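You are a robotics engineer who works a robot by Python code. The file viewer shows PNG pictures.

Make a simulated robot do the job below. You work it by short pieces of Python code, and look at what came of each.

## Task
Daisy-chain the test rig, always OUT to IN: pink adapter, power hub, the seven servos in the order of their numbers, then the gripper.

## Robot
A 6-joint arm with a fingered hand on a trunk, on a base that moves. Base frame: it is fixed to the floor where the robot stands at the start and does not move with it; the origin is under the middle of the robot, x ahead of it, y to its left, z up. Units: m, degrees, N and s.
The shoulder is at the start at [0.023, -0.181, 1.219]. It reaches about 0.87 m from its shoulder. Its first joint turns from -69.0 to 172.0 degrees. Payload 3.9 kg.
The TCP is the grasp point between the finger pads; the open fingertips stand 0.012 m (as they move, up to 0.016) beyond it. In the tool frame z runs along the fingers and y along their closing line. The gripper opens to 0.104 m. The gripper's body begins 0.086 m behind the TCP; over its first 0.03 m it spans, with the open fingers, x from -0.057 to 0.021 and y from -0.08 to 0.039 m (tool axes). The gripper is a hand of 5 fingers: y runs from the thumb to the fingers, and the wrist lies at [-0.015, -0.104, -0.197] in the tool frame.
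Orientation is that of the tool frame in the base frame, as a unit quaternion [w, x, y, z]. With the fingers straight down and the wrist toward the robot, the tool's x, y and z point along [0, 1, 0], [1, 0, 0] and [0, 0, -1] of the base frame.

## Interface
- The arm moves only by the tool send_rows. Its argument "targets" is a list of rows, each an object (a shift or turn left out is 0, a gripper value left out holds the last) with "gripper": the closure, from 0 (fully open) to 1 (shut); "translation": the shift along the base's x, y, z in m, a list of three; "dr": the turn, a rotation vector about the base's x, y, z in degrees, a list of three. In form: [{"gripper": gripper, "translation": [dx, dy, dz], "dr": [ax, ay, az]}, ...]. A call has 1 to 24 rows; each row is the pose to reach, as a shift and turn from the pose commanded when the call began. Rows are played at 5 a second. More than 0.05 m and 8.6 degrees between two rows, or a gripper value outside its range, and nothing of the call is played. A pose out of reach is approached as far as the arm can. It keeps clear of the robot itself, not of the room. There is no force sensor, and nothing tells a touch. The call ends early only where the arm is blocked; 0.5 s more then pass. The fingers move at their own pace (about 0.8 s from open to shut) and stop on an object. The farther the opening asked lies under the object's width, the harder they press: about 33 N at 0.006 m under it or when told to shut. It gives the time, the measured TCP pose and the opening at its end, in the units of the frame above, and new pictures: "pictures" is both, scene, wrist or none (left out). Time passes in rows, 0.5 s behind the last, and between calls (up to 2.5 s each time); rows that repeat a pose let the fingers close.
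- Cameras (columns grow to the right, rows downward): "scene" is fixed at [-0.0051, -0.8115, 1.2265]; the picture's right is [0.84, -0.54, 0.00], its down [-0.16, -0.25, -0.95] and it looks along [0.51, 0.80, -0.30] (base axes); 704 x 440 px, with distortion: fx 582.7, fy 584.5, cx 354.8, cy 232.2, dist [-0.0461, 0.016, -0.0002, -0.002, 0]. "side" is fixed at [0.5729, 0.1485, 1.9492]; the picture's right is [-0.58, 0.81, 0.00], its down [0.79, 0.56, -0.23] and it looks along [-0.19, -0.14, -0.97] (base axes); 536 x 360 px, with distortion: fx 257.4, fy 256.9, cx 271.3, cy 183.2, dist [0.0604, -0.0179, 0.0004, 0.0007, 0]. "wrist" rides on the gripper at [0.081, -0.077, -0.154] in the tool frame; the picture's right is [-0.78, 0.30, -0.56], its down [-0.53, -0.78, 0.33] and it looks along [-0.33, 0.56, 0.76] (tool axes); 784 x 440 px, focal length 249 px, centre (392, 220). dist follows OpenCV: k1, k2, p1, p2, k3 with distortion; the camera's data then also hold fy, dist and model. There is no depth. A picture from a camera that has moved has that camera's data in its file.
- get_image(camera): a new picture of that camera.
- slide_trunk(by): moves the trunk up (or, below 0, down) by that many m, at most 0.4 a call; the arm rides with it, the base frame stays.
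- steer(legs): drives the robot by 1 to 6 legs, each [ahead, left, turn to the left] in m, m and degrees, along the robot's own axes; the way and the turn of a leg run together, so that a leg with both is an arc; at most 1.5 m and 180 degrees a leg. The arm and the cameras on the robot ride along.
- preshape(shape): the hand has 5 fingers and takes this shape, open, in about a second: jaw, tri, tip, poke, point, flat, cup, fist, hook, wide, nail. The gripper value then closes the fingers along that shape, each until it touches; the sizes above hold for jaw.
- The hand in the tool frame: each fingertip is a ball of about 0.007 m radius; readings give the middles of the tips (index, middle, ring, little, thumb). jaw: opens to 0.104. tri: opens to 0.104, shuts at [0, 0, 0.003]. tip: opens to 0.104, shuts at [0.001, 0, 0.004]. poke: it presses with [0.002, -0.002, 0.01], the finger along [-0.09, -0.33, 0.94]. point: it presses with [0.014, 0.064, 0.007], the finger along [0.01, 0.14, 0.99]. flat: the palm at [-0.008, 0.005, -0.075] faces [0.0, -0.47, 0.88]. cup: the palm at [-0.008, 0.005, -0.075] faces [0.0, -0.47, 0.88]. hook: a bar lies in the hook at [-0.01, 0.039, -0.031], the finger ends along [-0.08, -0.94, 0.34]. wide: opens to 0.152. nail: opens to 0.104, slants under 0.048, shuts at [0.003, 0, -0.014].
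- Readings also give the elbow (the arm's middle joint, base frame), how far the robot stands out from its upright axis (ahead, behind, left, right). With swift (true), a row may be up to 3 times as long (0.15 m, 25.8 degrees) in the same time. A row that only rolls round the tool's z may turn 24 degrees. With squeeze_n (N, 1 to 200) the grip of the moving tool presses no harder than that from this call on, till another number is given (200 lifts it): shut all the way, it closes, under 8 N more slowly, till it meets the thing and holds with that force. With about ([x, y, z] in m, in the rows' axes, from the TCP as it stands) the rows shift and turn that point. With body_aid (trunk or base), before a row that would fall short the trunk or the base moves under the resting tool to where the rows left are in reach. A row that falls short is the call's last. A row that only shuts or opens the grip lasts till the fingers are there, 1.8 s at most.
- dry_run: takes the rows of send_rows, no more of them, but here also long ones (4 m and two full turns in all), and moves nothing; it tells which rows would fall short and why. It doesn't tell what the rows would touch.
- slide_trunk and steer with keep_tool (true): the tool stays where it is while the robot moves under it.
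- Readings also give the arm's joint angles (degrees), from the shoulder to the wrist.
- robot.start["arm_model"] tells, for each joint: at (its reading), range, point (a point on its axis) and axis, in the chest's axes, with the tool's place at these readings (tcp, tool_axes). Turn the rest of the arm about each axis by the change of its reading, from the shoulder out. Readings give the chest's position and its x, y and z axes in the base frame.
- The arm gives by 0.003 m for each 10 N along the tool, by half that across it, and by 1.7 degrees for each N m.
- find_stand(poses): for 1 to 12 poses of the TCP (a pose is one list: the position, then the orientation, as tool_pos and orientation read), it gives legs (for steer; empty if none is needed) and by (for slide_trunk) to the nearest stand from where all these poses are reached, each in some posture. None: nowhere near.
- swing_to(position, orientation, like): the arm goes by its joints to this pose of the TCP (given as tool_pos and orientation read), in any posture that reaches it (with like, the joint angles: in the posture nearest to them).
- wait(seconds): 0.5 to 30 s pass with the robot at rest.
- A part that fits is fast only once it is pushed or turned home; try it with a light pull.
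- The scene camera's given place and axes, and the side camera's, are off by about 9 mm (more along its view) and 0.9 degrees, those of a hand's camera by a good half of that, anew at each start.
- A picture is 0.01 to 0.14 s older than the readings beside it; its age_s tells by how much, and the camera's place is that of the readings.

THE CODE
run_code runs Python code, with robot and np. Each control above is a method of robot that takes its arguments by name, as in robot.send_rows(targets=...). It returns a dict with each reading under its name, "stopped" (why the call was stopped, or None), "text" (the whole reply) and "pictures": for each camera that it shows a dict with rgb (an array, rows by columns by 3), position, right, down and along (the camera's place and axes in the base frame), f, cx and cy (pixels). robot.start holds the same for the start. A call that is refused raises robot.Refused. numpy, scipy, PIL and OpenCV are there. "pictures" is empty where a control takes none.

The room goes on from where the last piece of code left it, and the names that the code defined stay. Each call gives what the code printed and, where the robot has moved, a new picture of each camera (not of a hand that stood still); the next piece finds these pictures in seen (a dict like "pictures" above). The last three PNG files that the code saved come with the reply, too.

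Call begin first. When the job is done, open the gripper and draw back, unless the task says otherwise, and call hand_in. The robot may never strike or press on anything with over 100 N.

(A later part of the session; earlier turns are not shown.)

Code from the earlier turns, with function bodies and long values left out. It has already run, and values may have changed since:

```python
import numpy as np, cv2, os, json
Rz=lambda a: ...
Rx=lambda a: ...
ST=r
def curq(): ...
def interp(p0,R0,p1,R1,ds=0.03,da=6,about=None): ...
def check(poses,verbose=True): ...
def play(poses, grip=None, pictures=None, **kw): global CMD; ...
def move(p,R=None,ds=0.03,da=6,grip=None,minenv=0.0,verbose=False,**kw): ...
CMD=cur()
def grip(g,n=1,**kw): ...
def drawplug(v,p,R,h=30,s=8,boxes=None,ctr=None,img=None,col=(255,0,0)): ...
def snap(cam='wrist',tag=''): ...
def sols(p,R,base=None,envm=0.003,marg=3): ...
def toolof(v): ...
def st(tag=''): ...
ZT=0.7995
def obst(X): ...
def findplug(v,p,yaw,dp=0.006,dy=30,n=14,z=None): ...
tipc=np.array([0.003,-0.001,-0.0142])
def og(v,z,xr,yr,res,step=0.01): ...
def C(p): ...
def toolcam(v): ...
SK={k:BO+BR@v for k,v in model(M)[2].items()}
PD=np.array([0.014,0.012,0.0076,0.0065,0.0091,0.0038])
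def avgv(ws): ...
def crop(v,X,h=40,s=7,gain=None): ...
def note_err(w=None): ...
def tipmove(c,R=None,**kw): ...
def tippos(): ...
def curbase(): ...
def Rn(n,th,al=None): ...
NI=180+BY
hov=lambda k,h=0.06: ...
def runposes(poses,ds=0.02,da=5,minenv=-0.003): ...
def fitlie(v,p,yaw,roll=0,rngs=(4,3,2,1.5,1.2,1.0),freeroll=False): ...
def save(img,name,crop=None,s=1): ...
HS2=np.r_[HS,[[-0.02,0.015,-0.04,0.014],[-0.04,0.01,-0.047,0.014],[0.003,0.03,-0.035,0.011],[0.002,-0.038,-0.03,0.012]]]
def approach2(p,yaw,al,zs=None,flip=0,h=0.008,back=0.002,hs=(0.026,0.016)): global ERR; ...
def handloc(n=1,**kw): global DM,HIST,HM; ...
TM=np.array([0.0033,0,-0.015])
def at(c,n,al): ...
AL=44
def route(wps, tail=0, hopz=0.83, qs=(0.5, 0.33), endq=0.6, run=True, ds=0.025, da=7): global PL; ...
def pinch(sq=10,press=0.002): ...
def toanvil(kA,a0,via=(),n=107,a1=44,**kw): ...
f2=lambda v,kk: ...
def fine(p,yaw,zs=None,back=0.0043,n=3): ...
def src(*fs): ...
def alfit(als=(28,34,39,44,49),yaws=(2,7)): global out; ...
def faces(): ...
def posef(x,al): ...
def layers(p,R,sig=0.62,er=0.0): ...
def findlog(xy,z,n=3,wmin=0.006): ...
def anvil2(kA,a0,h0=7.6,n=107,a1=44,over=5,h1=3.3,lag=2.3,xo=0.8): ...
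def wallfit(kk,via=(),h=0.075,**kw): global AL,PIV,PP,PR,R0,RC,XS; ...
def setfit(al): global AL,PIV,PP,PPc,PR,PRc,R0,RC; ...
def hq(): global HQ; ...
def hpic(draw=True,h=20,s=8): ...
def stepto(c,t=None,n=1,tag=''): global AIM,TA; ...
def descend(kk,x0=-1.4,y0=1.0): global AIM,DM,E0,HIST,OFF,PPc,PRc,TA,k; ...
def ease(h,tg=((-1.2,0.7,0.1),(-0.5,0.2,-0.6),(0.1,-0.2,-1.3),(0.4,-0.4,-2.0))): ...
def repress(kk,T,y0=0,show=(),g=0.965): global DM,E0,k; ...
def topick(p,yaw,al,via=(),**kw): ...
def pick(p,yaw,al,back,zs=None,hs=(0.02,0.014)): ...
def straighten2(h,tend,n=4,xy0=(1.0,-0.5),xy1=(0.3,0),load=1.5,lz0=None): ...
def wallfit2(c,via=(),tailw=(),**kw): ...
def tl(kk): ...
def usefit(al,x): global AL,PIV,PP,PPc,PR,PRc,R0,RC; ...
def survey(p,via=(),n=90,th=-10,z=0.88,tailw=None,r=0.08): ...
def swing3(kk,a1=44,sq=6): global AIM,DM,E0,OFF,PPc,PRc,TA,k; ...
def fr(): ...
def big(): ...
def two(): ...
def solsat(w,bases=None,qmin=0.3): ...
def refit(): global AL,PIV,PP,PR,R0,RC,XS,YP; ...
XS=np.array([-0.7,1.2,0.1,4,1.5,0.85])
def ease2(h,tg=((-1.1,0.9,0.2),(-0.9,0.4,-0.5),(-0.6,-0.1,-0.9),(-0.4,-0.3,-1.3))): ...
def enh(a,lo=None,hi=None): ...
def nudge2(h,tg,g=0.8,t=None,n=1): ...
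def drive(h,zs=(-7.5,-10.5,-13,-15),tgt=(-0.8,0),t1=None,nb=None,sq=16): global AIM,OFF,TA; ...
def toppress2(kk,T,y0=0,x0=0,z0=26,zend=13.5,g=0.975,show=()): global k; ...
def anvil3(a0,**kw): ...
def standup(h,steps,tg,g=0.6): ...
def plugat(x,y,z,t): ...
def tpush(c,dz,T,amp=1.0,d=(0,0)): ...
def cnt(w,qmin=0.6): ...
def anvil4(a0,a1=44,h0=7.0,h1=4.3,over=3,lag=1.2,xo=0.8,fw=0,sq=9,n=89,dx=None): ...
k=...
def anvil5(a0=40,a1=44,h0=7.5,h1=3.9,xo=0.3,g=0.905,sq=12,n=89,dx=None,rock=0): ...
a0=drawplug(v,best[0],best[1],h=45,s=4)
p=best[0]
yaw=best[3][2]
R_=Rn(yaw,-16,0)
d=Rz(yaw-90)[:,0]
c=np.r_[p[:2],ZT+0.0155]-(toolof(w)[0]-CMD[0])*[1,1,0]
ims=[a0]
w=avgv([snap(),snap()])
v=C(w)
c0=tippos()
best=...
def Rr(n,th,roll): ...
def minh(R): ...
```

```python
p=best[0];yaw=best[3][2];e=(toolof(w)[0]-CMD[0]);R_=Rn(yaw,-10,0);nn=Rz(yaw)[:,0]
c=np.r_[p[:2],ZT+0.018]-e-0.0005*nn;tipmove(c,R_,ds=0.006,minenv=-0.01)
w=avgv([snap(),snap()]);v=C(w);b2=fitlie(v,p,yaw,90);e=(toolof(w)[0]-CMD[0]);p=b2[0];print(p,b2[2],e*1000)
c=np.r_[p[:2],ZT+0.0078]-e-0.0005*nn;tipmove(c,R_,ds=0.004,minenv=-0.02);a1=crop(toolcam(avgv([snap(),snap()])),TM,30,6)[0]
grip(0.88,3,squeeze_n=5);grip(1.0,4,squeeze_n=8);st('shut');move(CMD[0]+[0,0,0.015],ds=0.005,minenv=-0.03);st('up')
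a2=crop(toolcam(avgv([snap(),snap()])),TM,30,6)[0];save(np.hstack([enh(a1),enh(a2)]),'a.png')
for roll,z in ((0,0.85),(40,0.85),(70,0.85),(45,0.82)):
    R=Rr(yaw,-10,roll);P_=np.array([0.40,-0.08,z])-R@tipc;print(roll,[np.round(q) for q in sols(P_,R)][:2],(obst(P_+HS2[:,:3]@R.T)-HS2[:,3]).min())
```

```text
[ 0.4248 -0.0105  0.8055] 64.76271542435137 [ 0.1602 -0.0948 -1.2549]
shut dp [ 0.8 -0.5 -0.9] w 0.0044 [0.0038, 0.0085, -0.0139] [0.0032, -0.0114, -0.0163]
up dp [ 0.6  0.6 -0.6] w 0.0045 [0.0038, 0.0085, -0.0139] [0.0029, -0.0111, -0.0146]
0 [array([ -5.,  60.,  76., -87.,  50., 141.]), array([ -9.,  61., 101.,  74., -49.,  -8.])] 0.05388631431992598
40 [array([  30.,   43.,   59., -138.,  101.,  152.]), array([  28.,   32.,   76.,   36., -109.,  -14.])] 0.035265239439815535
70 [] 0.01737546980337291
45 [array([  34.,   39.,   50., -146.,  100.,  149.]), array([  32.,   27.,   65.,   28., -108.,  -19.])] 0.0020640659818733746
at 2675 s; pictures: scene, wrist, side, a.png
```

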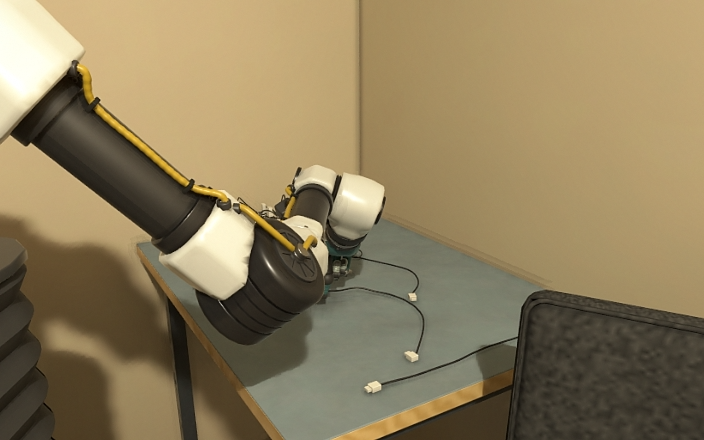

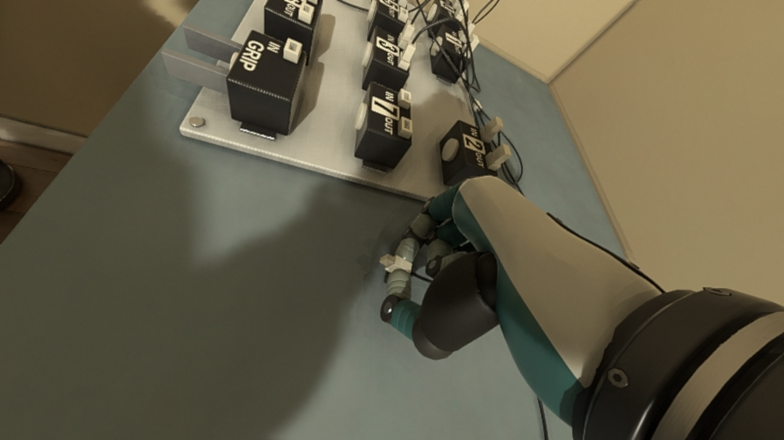

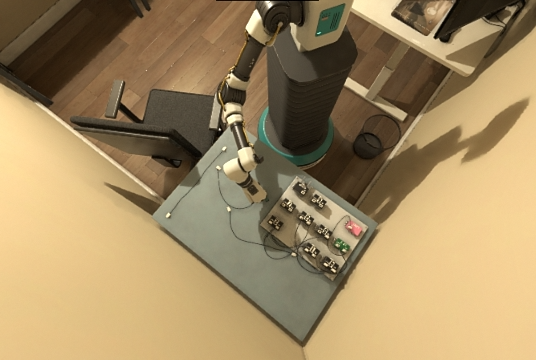

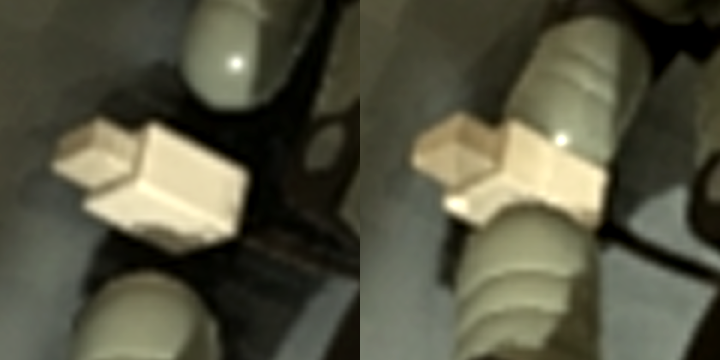

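```python
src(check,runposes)
print(np.round(curq()))
for n_ in (130,160,185):
  for th in (-10,):
    out=[]
    for roll in (-55,-45,45,55,65):
        R=Rr(n_,th,roll);P_=np.array([0.40,-0.07,0.835])-R@tipc;q=[q for q in sols(P_,R) if abs(q[3])<110 and q[4]<10];out.append((roll,np.round(q[0]).tolist() if q else None))
    print(n_,th,out)
```

```text
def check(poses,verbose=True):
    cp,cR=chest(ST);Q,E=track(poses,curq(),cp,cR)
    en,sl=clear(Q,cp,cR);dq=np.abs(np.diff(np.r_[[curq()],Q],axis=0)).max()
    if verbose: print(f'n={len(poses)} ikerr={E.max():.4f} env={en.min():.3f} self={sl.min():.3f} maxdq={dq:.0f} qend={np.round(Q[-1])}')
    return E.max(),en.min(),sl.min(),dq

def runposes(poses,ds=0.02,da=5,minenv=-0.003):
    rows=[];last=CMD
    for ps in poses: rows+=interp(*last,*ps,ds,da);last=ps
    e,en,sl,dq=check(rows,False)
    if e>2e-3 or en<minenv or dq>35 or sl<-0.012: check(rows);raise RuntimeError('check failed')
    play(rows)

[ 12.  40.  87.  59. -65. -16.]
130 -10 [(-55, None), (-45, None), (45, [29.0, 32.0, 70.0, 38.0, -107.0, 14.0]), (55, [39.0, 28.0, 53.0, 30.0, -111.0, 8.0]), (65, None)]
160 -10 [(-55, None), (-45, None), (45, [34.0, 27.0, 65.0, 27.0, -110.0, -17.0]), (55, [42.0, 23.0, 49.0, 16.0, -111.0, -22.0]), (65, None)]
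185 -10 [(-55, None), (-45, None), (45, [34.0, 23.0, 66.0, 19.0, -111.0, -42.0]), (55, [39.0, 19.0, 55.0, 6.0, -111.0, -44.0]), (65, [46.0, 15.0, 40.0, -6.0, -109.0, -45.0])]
at 2675 s; pictures: none, as the robot has not moved
```

```python
def RP(c,n,th,roll): R=Rr(n,th,roll);return (np.array(c)-R@tipc,R)
ps=[RP([0.415,-0.04,0.85],165,-10,10),RP([0.40,-0.07,0.85],170,-10,35),RP([0.40,-0.07,0.84],172,-10,56),RP([0.40,-0.07,0.829],172,-10,56)]
rows=[];last=CMD
for p_ in ps: rows+=interp(*last,*p_,0.015,4);last=p_
print(check(rows));runposes(ps,ds=0.015,da=4,minenv=-0.001);st();save(enh(crop(toolcam(avgv([snap(),snap()])),TM,40,6)[0]),'a.png')
```

```text
n=17 ikerr=0.0000 env=0.020 self=0.080 maxdq=6 qend=[  42.   20.   48.    9. -110.  -33.]
(np.float64(4.475660620181307e-06), np.float64(0.019500708377424143), np.float64(0.07967701912710667), np.float64(5.769100390076979))
 dp [0.2 0.5 1.6] w 0.0036 [0.004, 0.0077, -0.0123] [0.0028, -0.0126, -0.0148]
at 2679 s; pictures: scene, wrist, side, a.png
```

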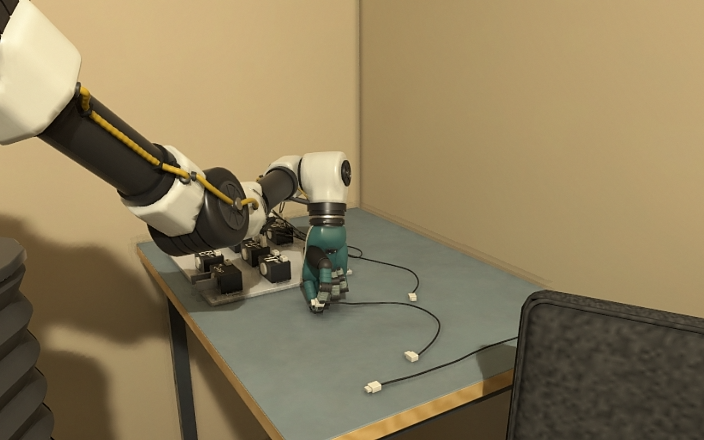

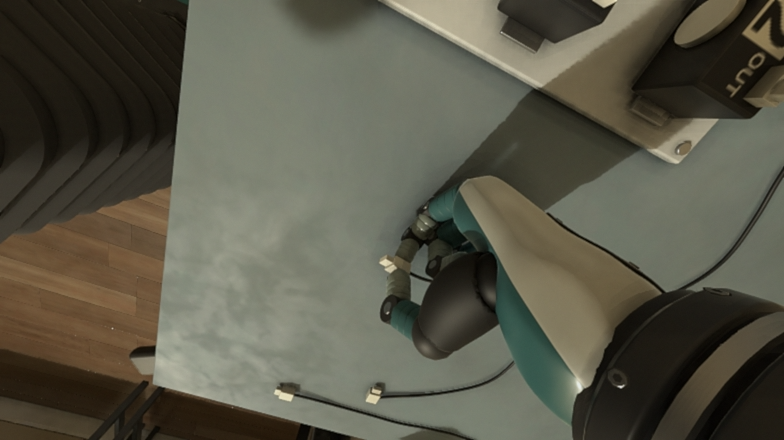

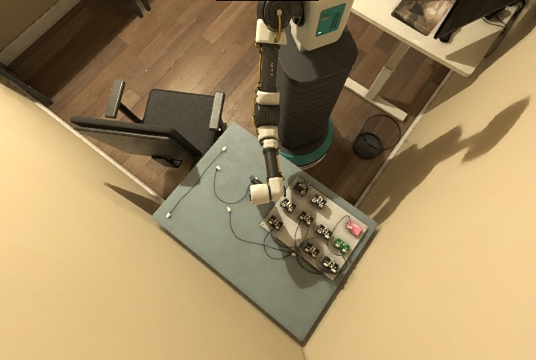

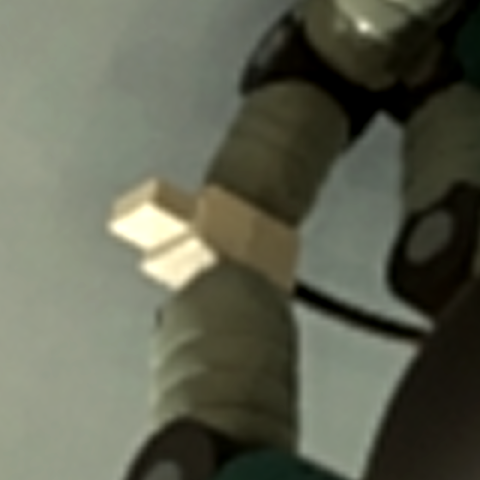

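```python
w=avgv([snap(),snap(),snap()]);s0=avgv([snap('scene') for i in range(3)]) if False else snap('scene')
a=cv2.resize(np.clip(w['rgb'],0,255).astype(np.uint8)[365:420,265:405],None,fx=8,fy=8,interpolation=cv2.INTER_CUBIC)
b=cv2.resize(s0['rgb'][340:400,350:490],None,fx=8,fy=8,interpolation=cv2.INTER_CUBIC)
save(np.vstack([a,b]),'a.png')
```

```text
at 2679 s; pictures: a.png
```

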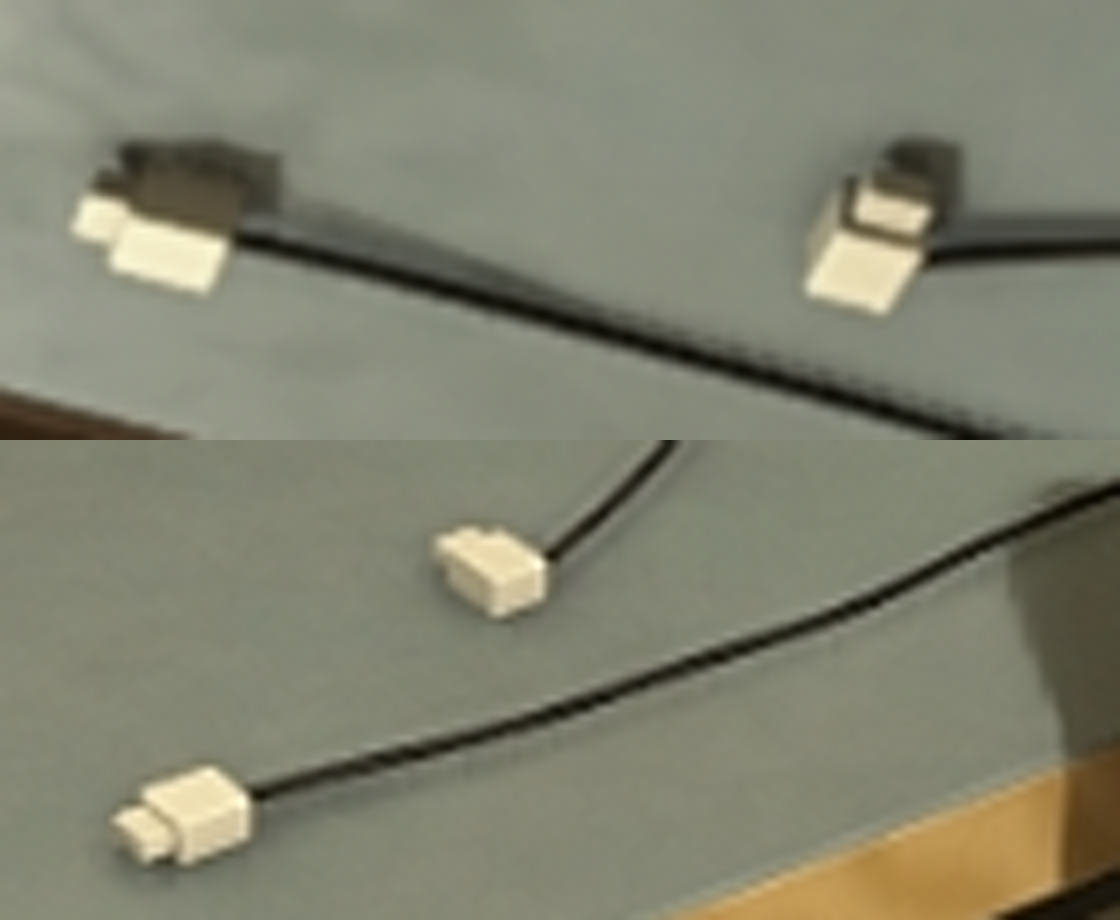

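```python
runposes([RP([0.40,-0.07,0.827],172,-10,56)],ds=0.004,da=4,minenv=-0.001)
grip(0.88,3,squeeze_n=5);a1=enh(crop(toolcam(avgv([snap(),snap()])),TM,40,5)[0])
runposes([RP([0.40,-0.062,0.838],172,-10,54)],ds=0.006,da=4,minenv=-0.001);grip(0.77,2);a2=enh(crop(toolcam(avgv([snap(),snap()])),TM,40,5)[0])
runposes([RP([0.40,-0.06,0.86],172,-10,40),RP([0.405,-0.065,0.86],172,-18,0)],ds=0.015,da=5,minenv=-0.001)
v=C(avgv([snap(),snap()]));save(np.hstack([a1,a2]),'b.png');save(og(v,ZT+0.005,(0.34,0.46),(-0.13,-0.01),0.00018),'a.png')
```

```text
at 2686 s; pictures: scene, wrist, side, b.png, a.png
```

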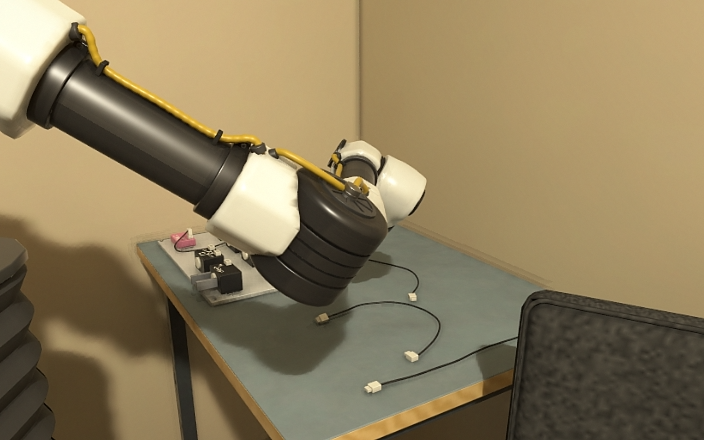

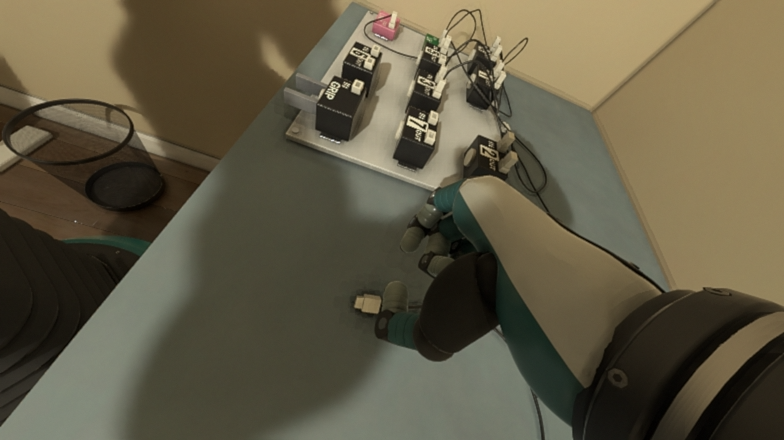

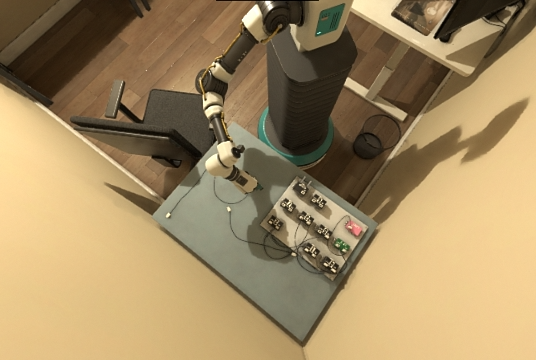

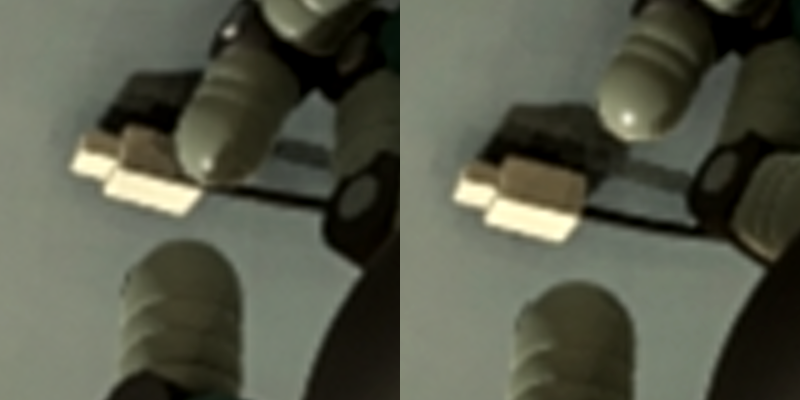

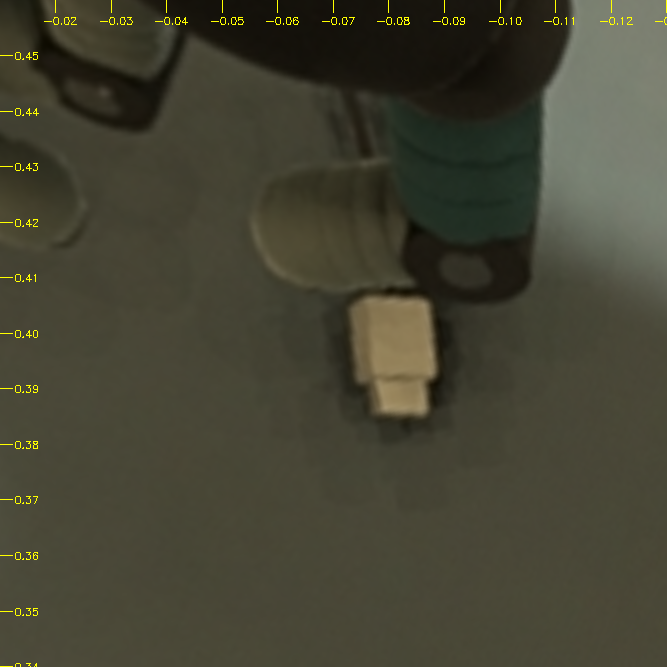

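```python
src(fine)
p,yaw,s1=findplug(v,np.array([0.399,-0.081,ZT+0.004]),184,0.002,8);print(p,yaw,s1)
p,yaw,s1,a=topick(p,yaw,26);save(a,'a.png')
```

```text
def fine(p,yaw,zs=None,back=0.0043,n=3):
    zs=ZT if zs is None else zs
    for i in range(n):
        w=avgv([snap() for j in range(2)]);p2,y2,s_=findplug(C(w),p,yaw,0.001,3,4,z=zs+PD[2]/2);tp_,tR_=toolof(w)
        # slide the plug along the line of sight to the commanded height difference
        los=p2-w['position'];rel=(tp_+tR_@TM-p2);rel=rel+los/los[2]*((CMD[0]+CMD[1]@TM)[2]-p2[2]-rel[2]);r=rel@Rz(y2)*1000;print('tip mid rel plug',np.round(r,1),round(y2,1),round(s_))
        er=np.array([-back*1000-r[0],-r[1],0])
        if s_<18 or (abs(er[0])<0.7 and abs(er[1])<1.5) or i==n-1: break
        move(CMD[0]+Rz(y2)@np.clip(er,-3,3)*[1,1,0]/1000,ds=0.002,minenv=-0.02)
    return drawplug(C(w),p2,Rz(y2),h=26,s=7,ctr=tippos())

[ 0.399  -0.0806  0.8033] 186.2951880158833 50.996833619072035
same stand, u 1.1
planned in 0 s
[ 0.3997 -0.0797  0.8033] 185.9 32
at 2687 s; pictures: scene, wrist, side, a.png
```

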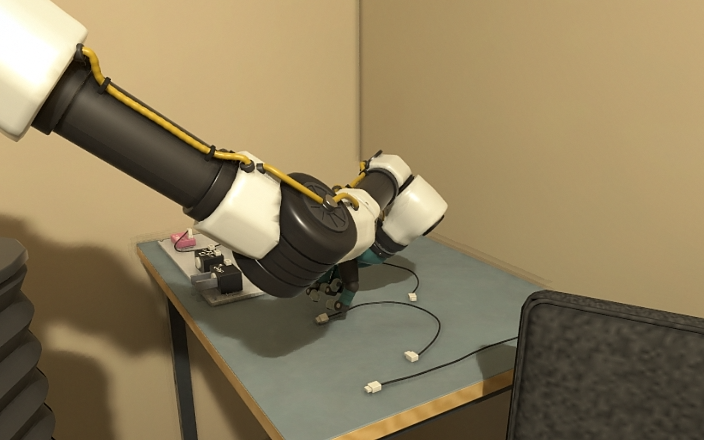

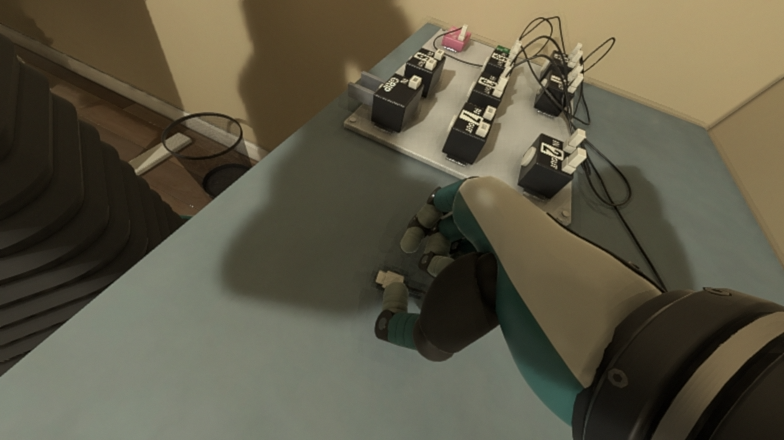

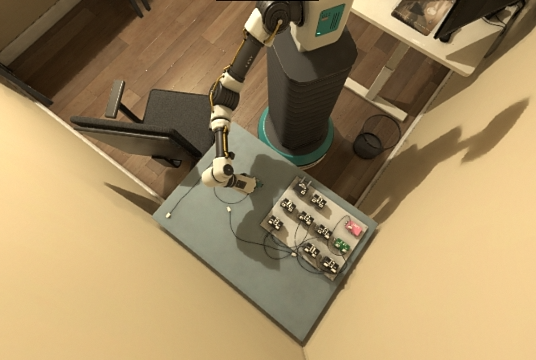

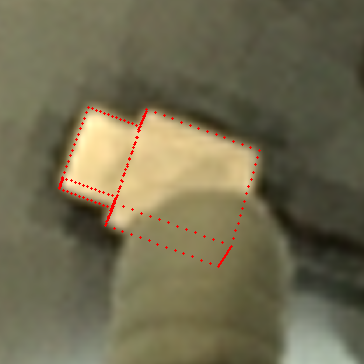

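```python
def fine2(p,yaw,back=0.001,lat=-1.0,n=4):
    for i in range(n):
        w=avgv([snap() for j in range(2)]);p2,y2,s_=findplug(C(w),p,yaw,0.001,3,4,z=ZT+PD[2]/2);tp_,tR_=toolof(w)
        los=p2-w['position'];rel=(tp_+tR_@TM-p2);rel=rel+los/los[2]*((CMD[0]+CMD[1]@TM)[2]-p2[2]-rel[2]);r=rel@Rz(y2)*1000;print('tip mid rel plug',np.round(r,1),round(y2,1),round(s_))
        er=np.array([-back*1000-r[0],lat-r[1],0])
        if s_<18 or (abs(er[0])<0.6 and abs(er[1])<0.7) or i==n-1: break
        move(CMD[0]+Rz(y2)@np.clip(er,-3,3)*[1,1,0]/1000,ds=0.002,minenv=-0.02)
    return drawplug(C(w),p2,Rz(y2),h=26,s=7,ctr=tippos())
def pick2(p,yaw,al,back,lat=-1.0,press=0.0027,hs=(0.02,0.014)):
    p,yaw=approach2(p,yaw,al,None,back=back,h=0.008,hs=hs)
    a=fine2(p,yaw,back,lat)
    pinch(10,press);st('up')
    tv=toolcam(avgv([snap(),snap()]));return p,yaw,np.hstack([a,crop(tv,TM,26,7)[0]])
p,yaw,im=pick2(p,yaw,26,0.0010);save(im,'a.png')
```

```text
plug [ 0.3992 -0.0799  0.8033] 185.5 spread [0.21 0.29 0.  ] scores [39, 44] bias [-0.3 -0.8 -0.7]
down dp [ 1.6 -0.2  0.6] w 0.0239 [0.0016, 0.0189, -0.0126] [0.002, -0.0196, -0.0143]
tip mid rel plug [-2.   0.7  5.1] 185.8 58
tip mid rel plug [-1.3 -0.   5.1] 185.8 53
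tip mid rel plug [-0.8 -1.5  5.1] 186.2 49
shut dp [ 1.6 -0.5  3.1] w 0.0081 [0.0032, 0.0096, -0.0137] [0.0032, -0.0123, -0.0169]
up dp [ 0.3  1.2 -0.2] w 0.0081 [0.0032, 0.0096, -0.0137] [0.002, -0.013, -0.0162]
at 2696 s; pictures: scene, wrist, side, a.png
```

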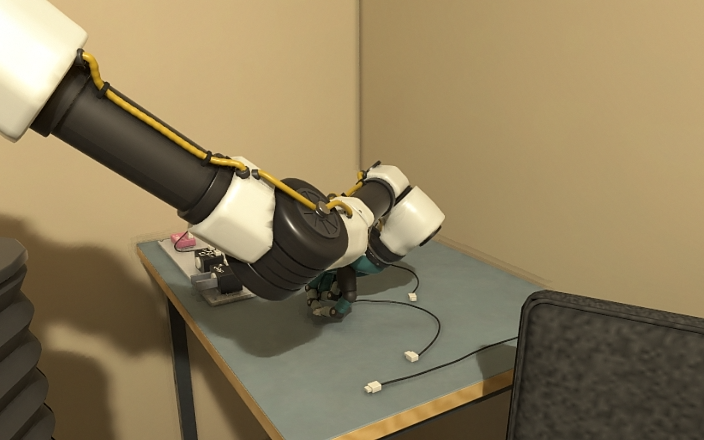

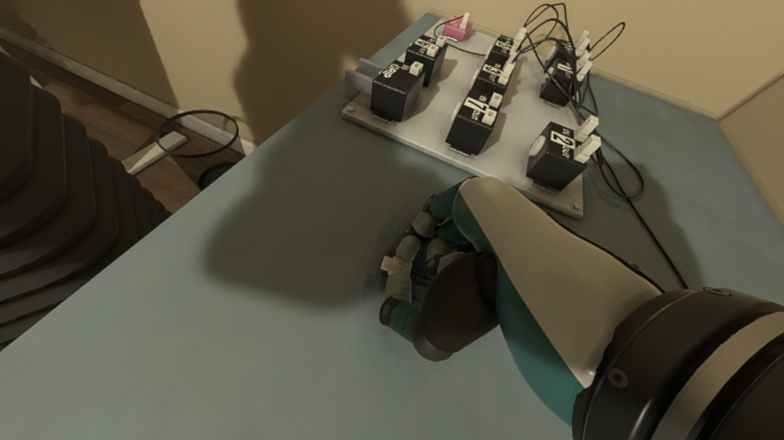

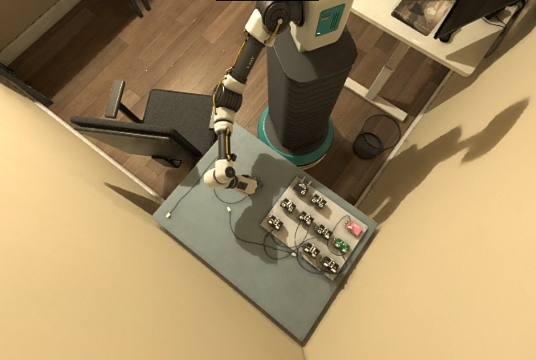

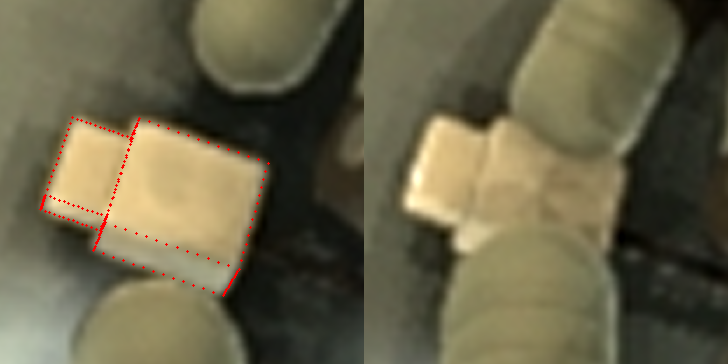

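```python
def anvil6(a0,a1=44,h0=7.4,h1=4.2,over=3,lag=1.6,xo=0.3,sq=12,n=89,dx=None,rocks=2,amin=30,hok=4.6):
    T_=np.array(ST['fingertips'])[[0,4]];ym=(T_[0,1]+T_[1,1])/2
    A=SK['7O']+[-ym if dx is None else dx,0,0];nn=Rz(n)[:,0];c=A-nn*xo/1000;e=np.zeros(3);ims=[]
    pos=lambda h,al:at(c+[0,0,h/1000]-e,n,al)
    def rep_(tag):
        tp_,tR_,v2=handloc();h=(tp_+tR_@TM-A)*1000;lz_=(tp_-CMD[0]-e)[2]*1000;print(tag,'tip mid over rim',np.round(h,1),'lag',round(lz_,1),ST['grip_width']);ims.append(crop(v2,tp_+tR_@TM,26,6)[0]);return h,lz_
    move(*pos(h0+14,a0),ds=0.012,minenv=-0.005)
    if ST['grip_width']<0.0045: raise RuntimeError('grip is poor')
    tp_,tR_,v2=handloc();e=tp_-CMD[0];ims=[crop(v2,tp_+tR_@TM,26,6)[0]]
    move(*pos(h0+4,a0),ds=0.006,minenv=-0.01);tp_,tR_,v2=handloc();e=0.5*(e+tp_-CMD[0])
    play([pos(h0+1.5,a0),pos(h0-0.5,a0)]);grip(1.0,3,squeeze_n=1.6)
    hs=h0-0.8*lag;play([pos(hs,a0)]);he=h1-lag;m=int(max(4,(a1+over-a0)/3.5))
    play([pos(hs+(he-hs)*min(1,1.4*s),a0+(a1+over-a0)*s) for s in np.linspace(0,1,m+1)[1:]]);h,lz_=rep_('pass')
    for i in range(rocks):
        if h[2]<hok: break
        he=max(h1-2.6,he-0.7)
        play([pos(he,a) for a in list(np.linspace(a1+over,amin,5)[1:])+list(np.linspace(amin,a1+over,5)[1:])]);h,lz_=rep_('rock')
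    play([pos(max(he,min(h[2],h1)-1.2),a1+over/2),pos(max(he,min(h[2],h1)-0.8),a1)]);grip(1.0,3,squeeze_n=sq);h,lz_=rep_('shut')
    move(CMD[0]+[0,0,0.022],ds=0.005,minenv=-0.03);st('lifted');tv=toolcam(avgv([snap(),snap()]))
    return h,np.hstack(ims[:1]+ims[-2:]+[crop(tv,TM,26,6)[0]])
toanvil('7O',26,[[0.40,-0.07,0.87,180,-24],[0.41,0.0,0.91,125,-24],[0.42,0.06,0.91,89,-26]],n=89,hopz=0.85);st()
tv=toolcam(avgv([snap(),snap()]));save(crop(tv,TM,30,8)[0],'a.png');print(curbase())
```

```text
same stand, u 0.98
planned in 0 s
 dp [ 1.7 -0.8  1. ] w 0.0079 [0.0032, 0.0096, -0.0137] [0.002, -0.013, -0.0162]
[-0.1879 -0.1825 55.9     1.2491]
at 2702 s; pictures: scene, wrist, side, a.png
```

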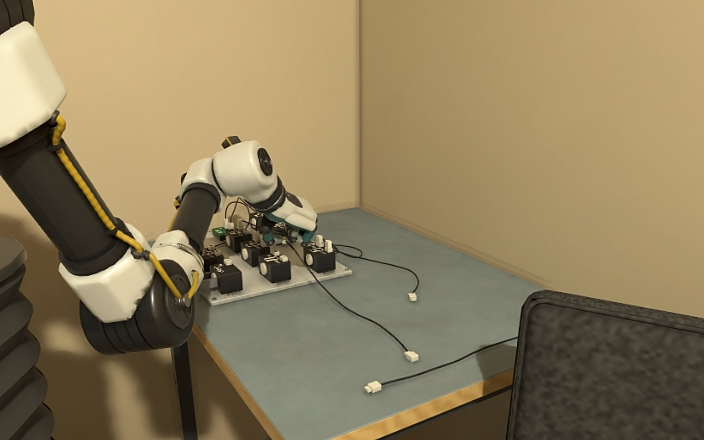

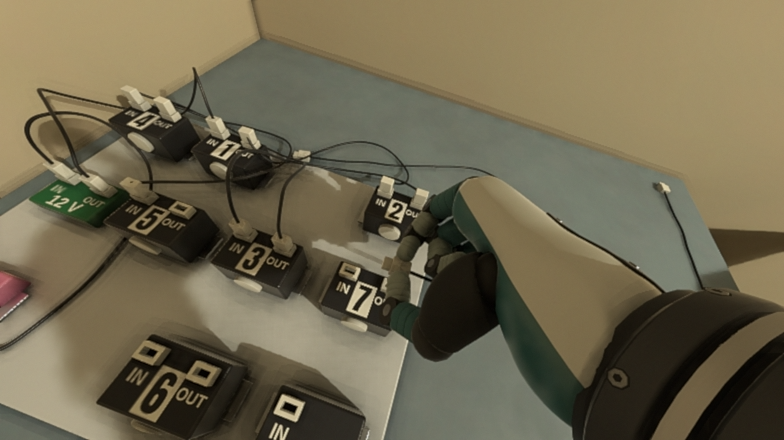

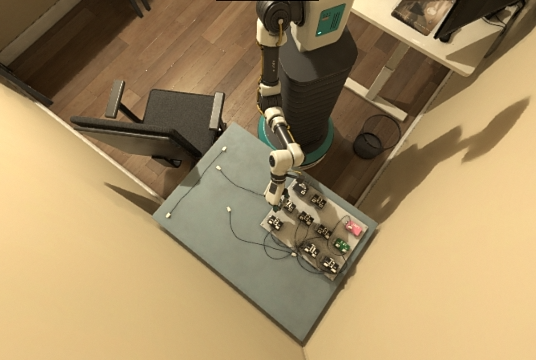

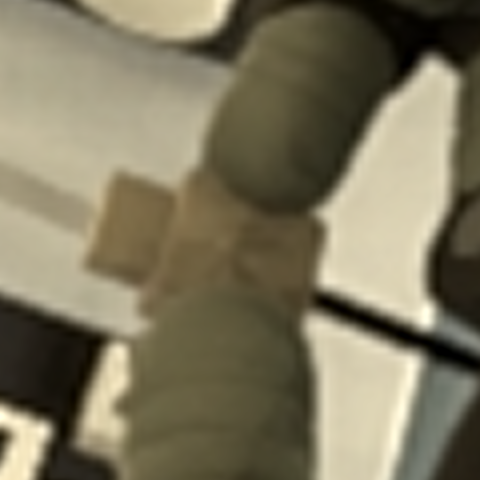

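```python
h,im=anvil6(24,xo=0.3,h1=4.2,over=2);save(im,'a.png')
```

```text
loc e [ 2.1 -0.2 -0.3] d [ 1.7 -0.2  0.7  0.   0.1  0.1] (94, 115, array([0.13, 0.11, 0.27, 0.07, 0.12, 0.04]))
loc e [ 1.6 -0.1 -0.7] d [ 0.6  0.7  0.3 -0.   0.   0.2] (91, 116, array([0.09, 0.1 , 0.28, 0.08, 0.09, 0.03]))
loc e [0.7 0.  1.8] d [ 0.6 -0.9 -0.3 -0.   0.   0.1] (106, 136, array([0.13, 0.17, 0.29, 0.07, 0.08, 0.04]))
pass tip mid over rim [-1.1 -0.1  4.8] lag 2.3 0.0084
loc e [1.  0.2 1.3] d [ 0.4 -1.1  0.7  0.   0.1  0.1] (107, 138, array([0.14, 0.17, 0.3 , 0.07, 0.09, 0.04]))
rock tip mid over rim [-0.9  0.1  3.7] lag 1.8 0.0084
loc e [ 0.8 -0.   0.7] d [ 0.8 -0.1  0.4  0.   0.1  0.1] (126, 162, array([0.12, 0.14, 0.27, 0.07, 0.09, 0.04]))
shut tip mid over rim [-1.  -0.1  4.1] lag 1.2 0.0071
lifted dp [ 1.5  0.6 -0.4] w 0.0071 [0.0042, 0.0106, -0.0129] [0.0033, -0.0131, -0.0145]
at 2713 s; pictures: scene, wrist, side, a.png
```

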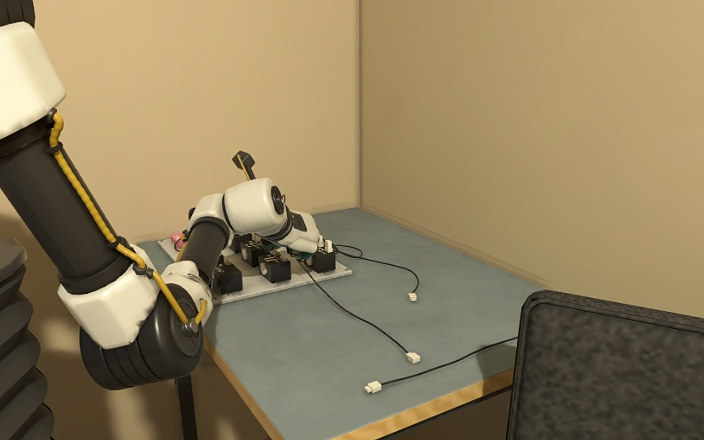

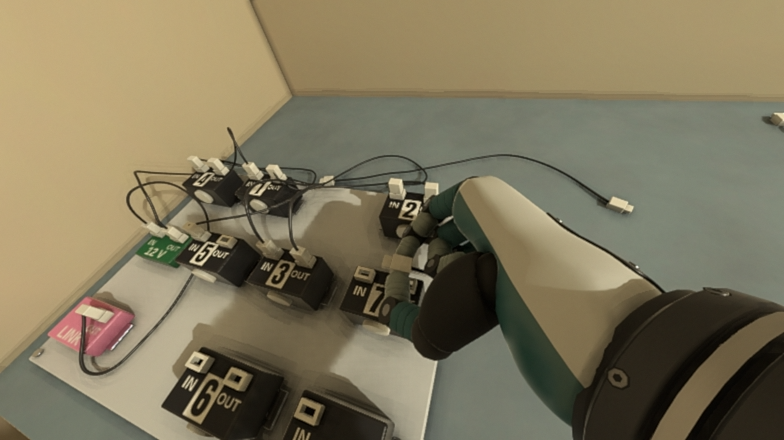

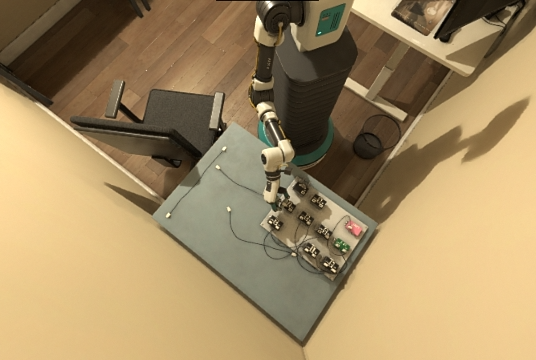

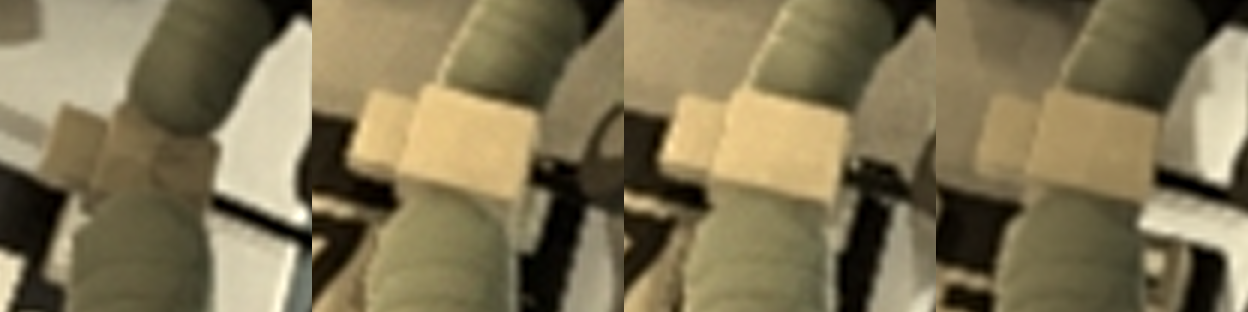

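```python
ZP=-0.2;kk='6I'
im=wallfit2((0.345,0.225,0.975),via=[[0.41,0.11,0.92,100,-35],[0.38,0.16,0.96,145,5]],tailw=tl(kk));save(im,'a.png');print(AL,np.round(XS,1),curbase())
```

```text
base [-0.19 -0.18 56.    1.25] poses 0 0 u 1.3 [ 11.  16.  94.   0. -50.  78.] [ 11.  16.  94.   0. -50.  78.]
base [-0.26 -0.19 72.41  1.25] poses 0 24 u 1.3 [ -7.  47.  88.   6. -37. 111.] [ 20.  15.  79. -16. -46. -25.]
planned in 8 s
hop to [-0.263 -0.19  72.7    1.25 ] want [-0.261 -0.189 72.407  1.249] u 0.94 tool moved [0.1 1.9 0.5] q [ -6.  48.  88.   7. -37. 111.]
hover dp [-0.1 -1.1 -1.3] w 0.0064 [0.0042, 0.0106, -0.0129] [0.0034, -0.013, -0.0147]
26:744 32:722 38:710 44:728 50:672 56:631 | alpha 56.0 x [0.6 0.5 1.9 7.5 8.9 0.7]
YP 1.1999999999999997
56 [0.6 0.5 1.9 7.5 8.9 0.7] [-0.2632 -0.1898 72.7     1.2507]
at 2724 s; pictures: scene, wrist, side, a.png
```

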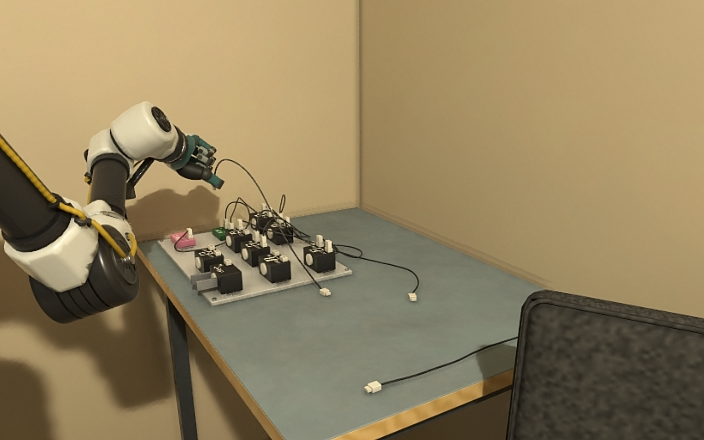

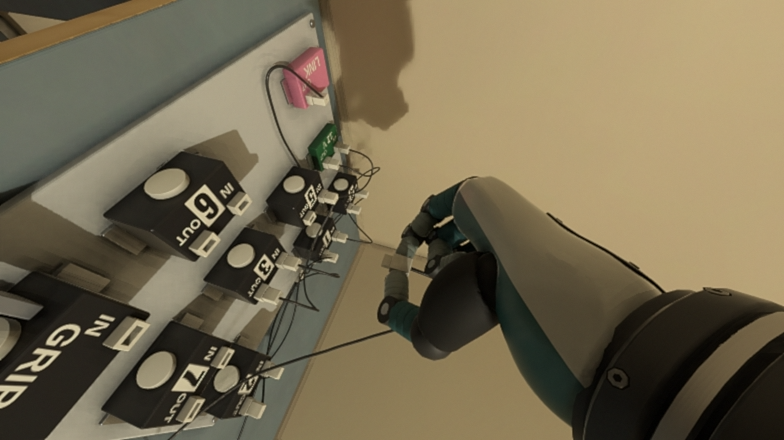

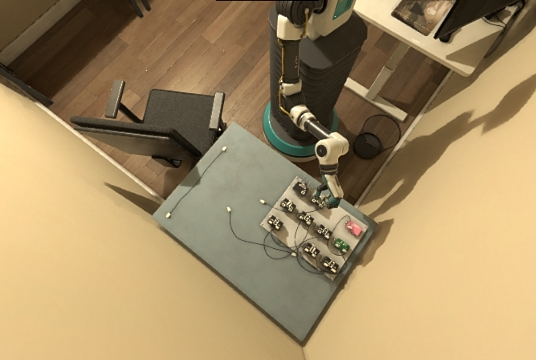

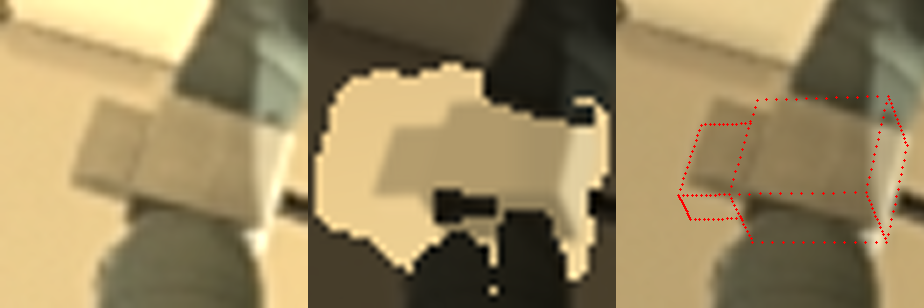

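```python
route([[0.335,0.225,0.925,NI,55]]+tl(kk),tail=3,hopz=0.86,endq=0.75);st();im=refit();save(im,'a.png');print(AL,np.round(XS,1));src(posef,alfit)
```

```text
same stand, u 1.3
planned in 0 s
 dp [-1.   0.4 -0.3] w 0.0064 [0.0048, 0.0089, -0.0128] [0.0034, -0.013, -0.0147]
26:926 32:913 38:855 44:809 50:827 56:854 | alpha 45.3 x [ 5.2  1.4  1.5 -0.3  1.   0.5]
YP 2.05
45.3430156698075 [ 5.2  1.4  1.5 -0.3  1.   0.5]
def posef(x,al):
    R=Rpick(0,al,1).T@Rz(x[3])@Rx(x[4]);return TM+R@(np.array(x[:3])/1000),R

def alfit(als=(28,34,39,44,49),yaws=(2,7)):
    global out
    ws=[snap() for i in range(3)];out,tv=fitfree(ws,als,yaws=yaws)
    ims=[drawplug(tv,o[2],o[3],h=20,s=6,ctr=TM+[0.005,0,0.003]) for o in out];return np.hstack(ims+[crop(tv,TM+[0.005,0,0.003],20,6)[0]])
at 2725 s; pictures: scene, wrist, side, a.png
```

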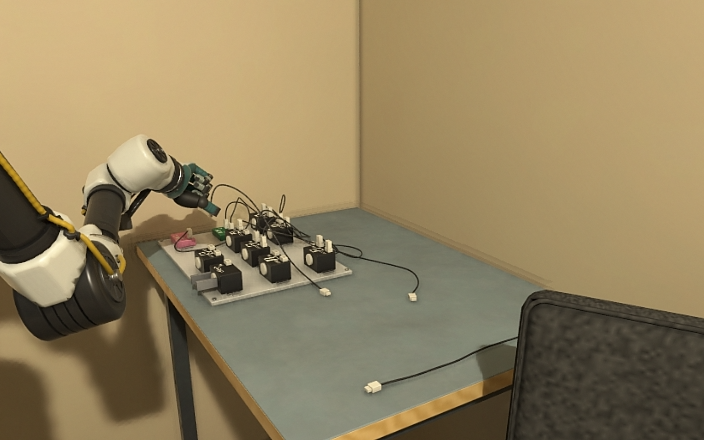

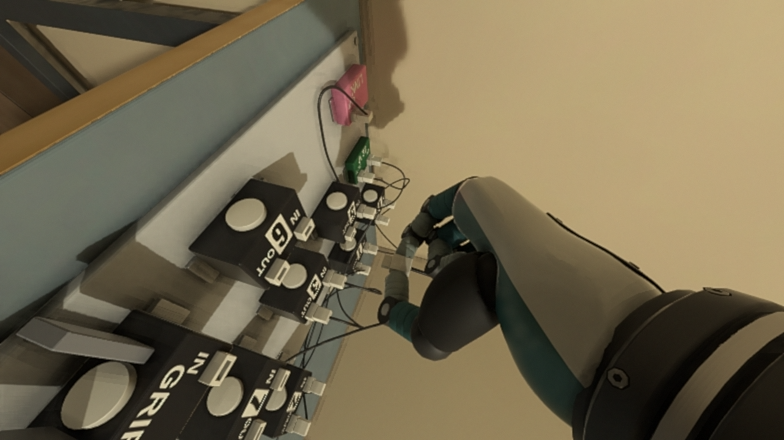

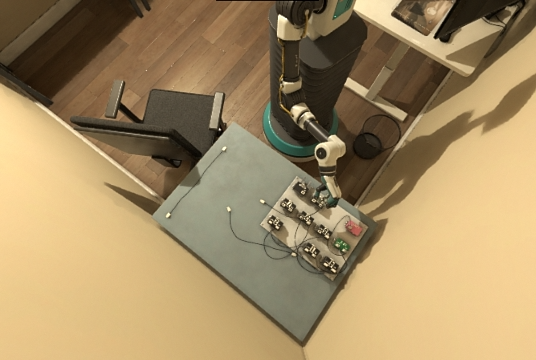

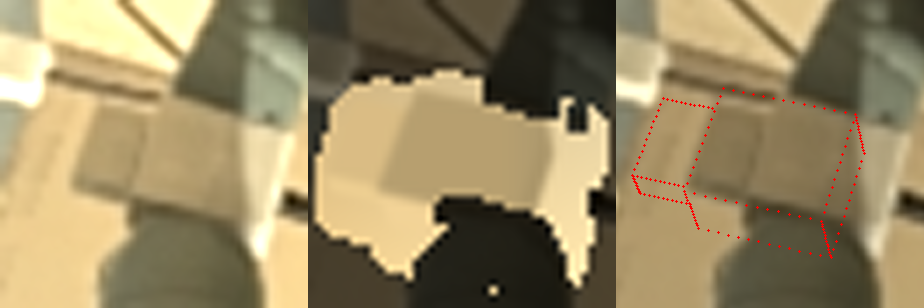

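```python
route([[0.345,0.225,0.955,NI+18,55]]+tl(kk),tail=3,hopz=0.86,endq=0.6);st();ZP=0.3;im=refit();save(im,'a.png');print(AL,np.round(XS,1))
```

```text
same stand, u 1.3
planned in 0 s
 dp [ 0.1 -0.4  1. ] w 0.0064 [0.0048, 0.0089, -0.0128] [0.0034, -0.013, -0.0147]
26:199 32:184 38:208 44:242 50:291 56:299 | alpha 31.3 x [0.4 0.7 0.4 1.8 2.4 1. ]
YP 2.05
31.30885588393937 [0.4 0.7 0.4 1.8 2.4 1. ]
at 2727 s; pictures: scene, wrist, side, a.png
```

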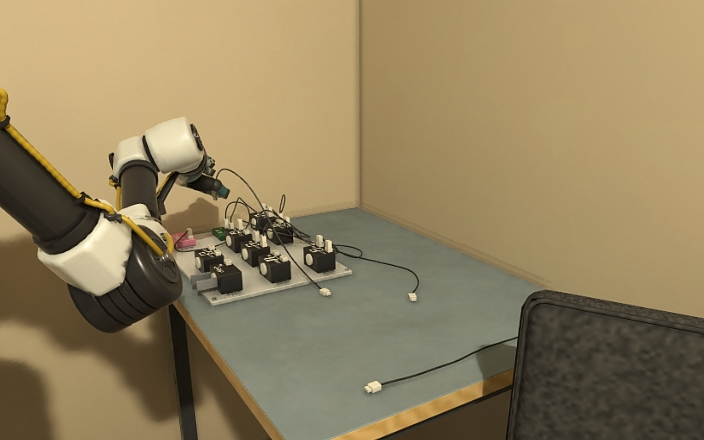

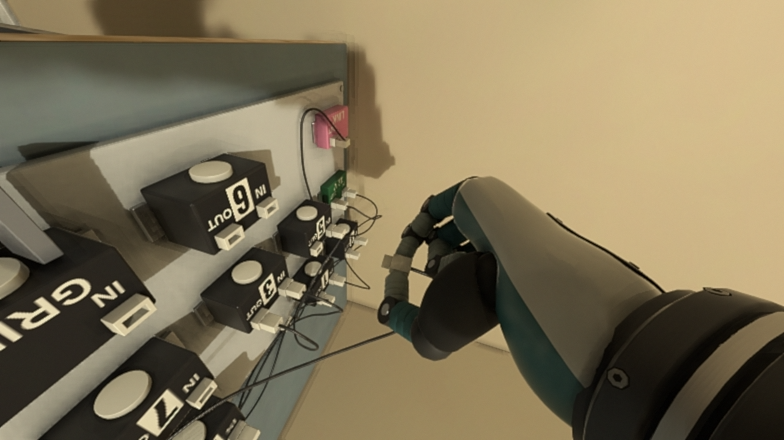

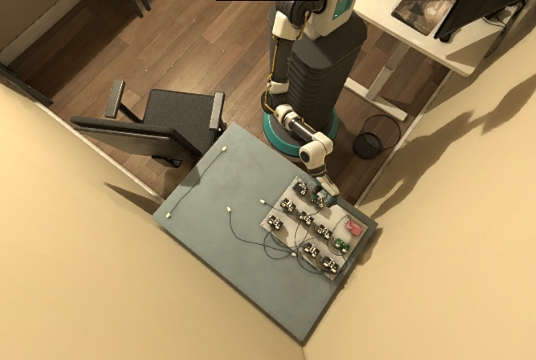

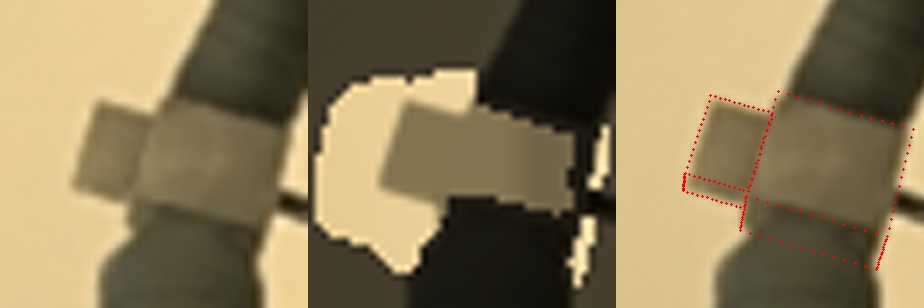

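```python
for lam in (41,50,59):
    R=Rx(3)@Rn(NI,lam,0);P_=SK['6I']+[0,0,0.008]-R@tipc;dd=obst(P_+HS2[:,:3]@R.T)-HS2[:,3];print(lam,dd.min(),dd.argmin(),np.round(P_+R@[0.081,-0.077,-0.154],3))
route([[*hov(kk,0.04),NI,48],[*hov(kk,0.0),NI,40],[*hov(kk,-0.008),NI,59]],tail=2,hopz=0.86)
TI=(6,18,0);h=descend(kk,x0=-1.7,y0=0.9);save(np.hstack([big(),np.vstack([cv2.resize(hpic(False,40,5),(384,384)),cv2.resize(f2(HQ['v'],k),(384,384))])]),'a.png')
```

```text
41 0.004447045708977481 11 [0.177 0.155 0.909]
50 0.0027931776754653963 11 [0.17  0.157 0.885]
59 0.0008703982496501943 11 [0.168 0.158 0.86 ]
same stand, u 1.2
planned in 0 s
loc e [ 0.5 -0.6 -0.2] d [ 1.1 -1.7  0.3  0.2  0.1 -0. ] (63, 80, array([0.34, 0.11, 0.16, 0.09, 0.13, 0.09]))
 aim [-1.7  0.9  9. ] hand [-1.44  0.88  7.96] lag [ 0.2 -0.1 -1. ] 41 0.0066
 aim [-1.9  0.9  6.6] hand [-1.52  1.08  6.63] lag [0.4 0.1 0. ] 44 0.0066
 aim [-2.1  0.8  3.3] hand [-2.64  0.75  2.55] lag [-0.6 -0.1 -0.8] 34 0.0066
 aim [-1.3  0.9  2.6] hand [-1.49  1.45  2.74] lag [-0.2  0.5  0.2] 31 0.0066
 aim [-1.4  0.5  1.9] hand [-2.12  0.6   1.65] lag [-0.7  0.1 -0.2] 33 0.0066
at 2733 s; pictures: scene, wrist, side, a.png
```

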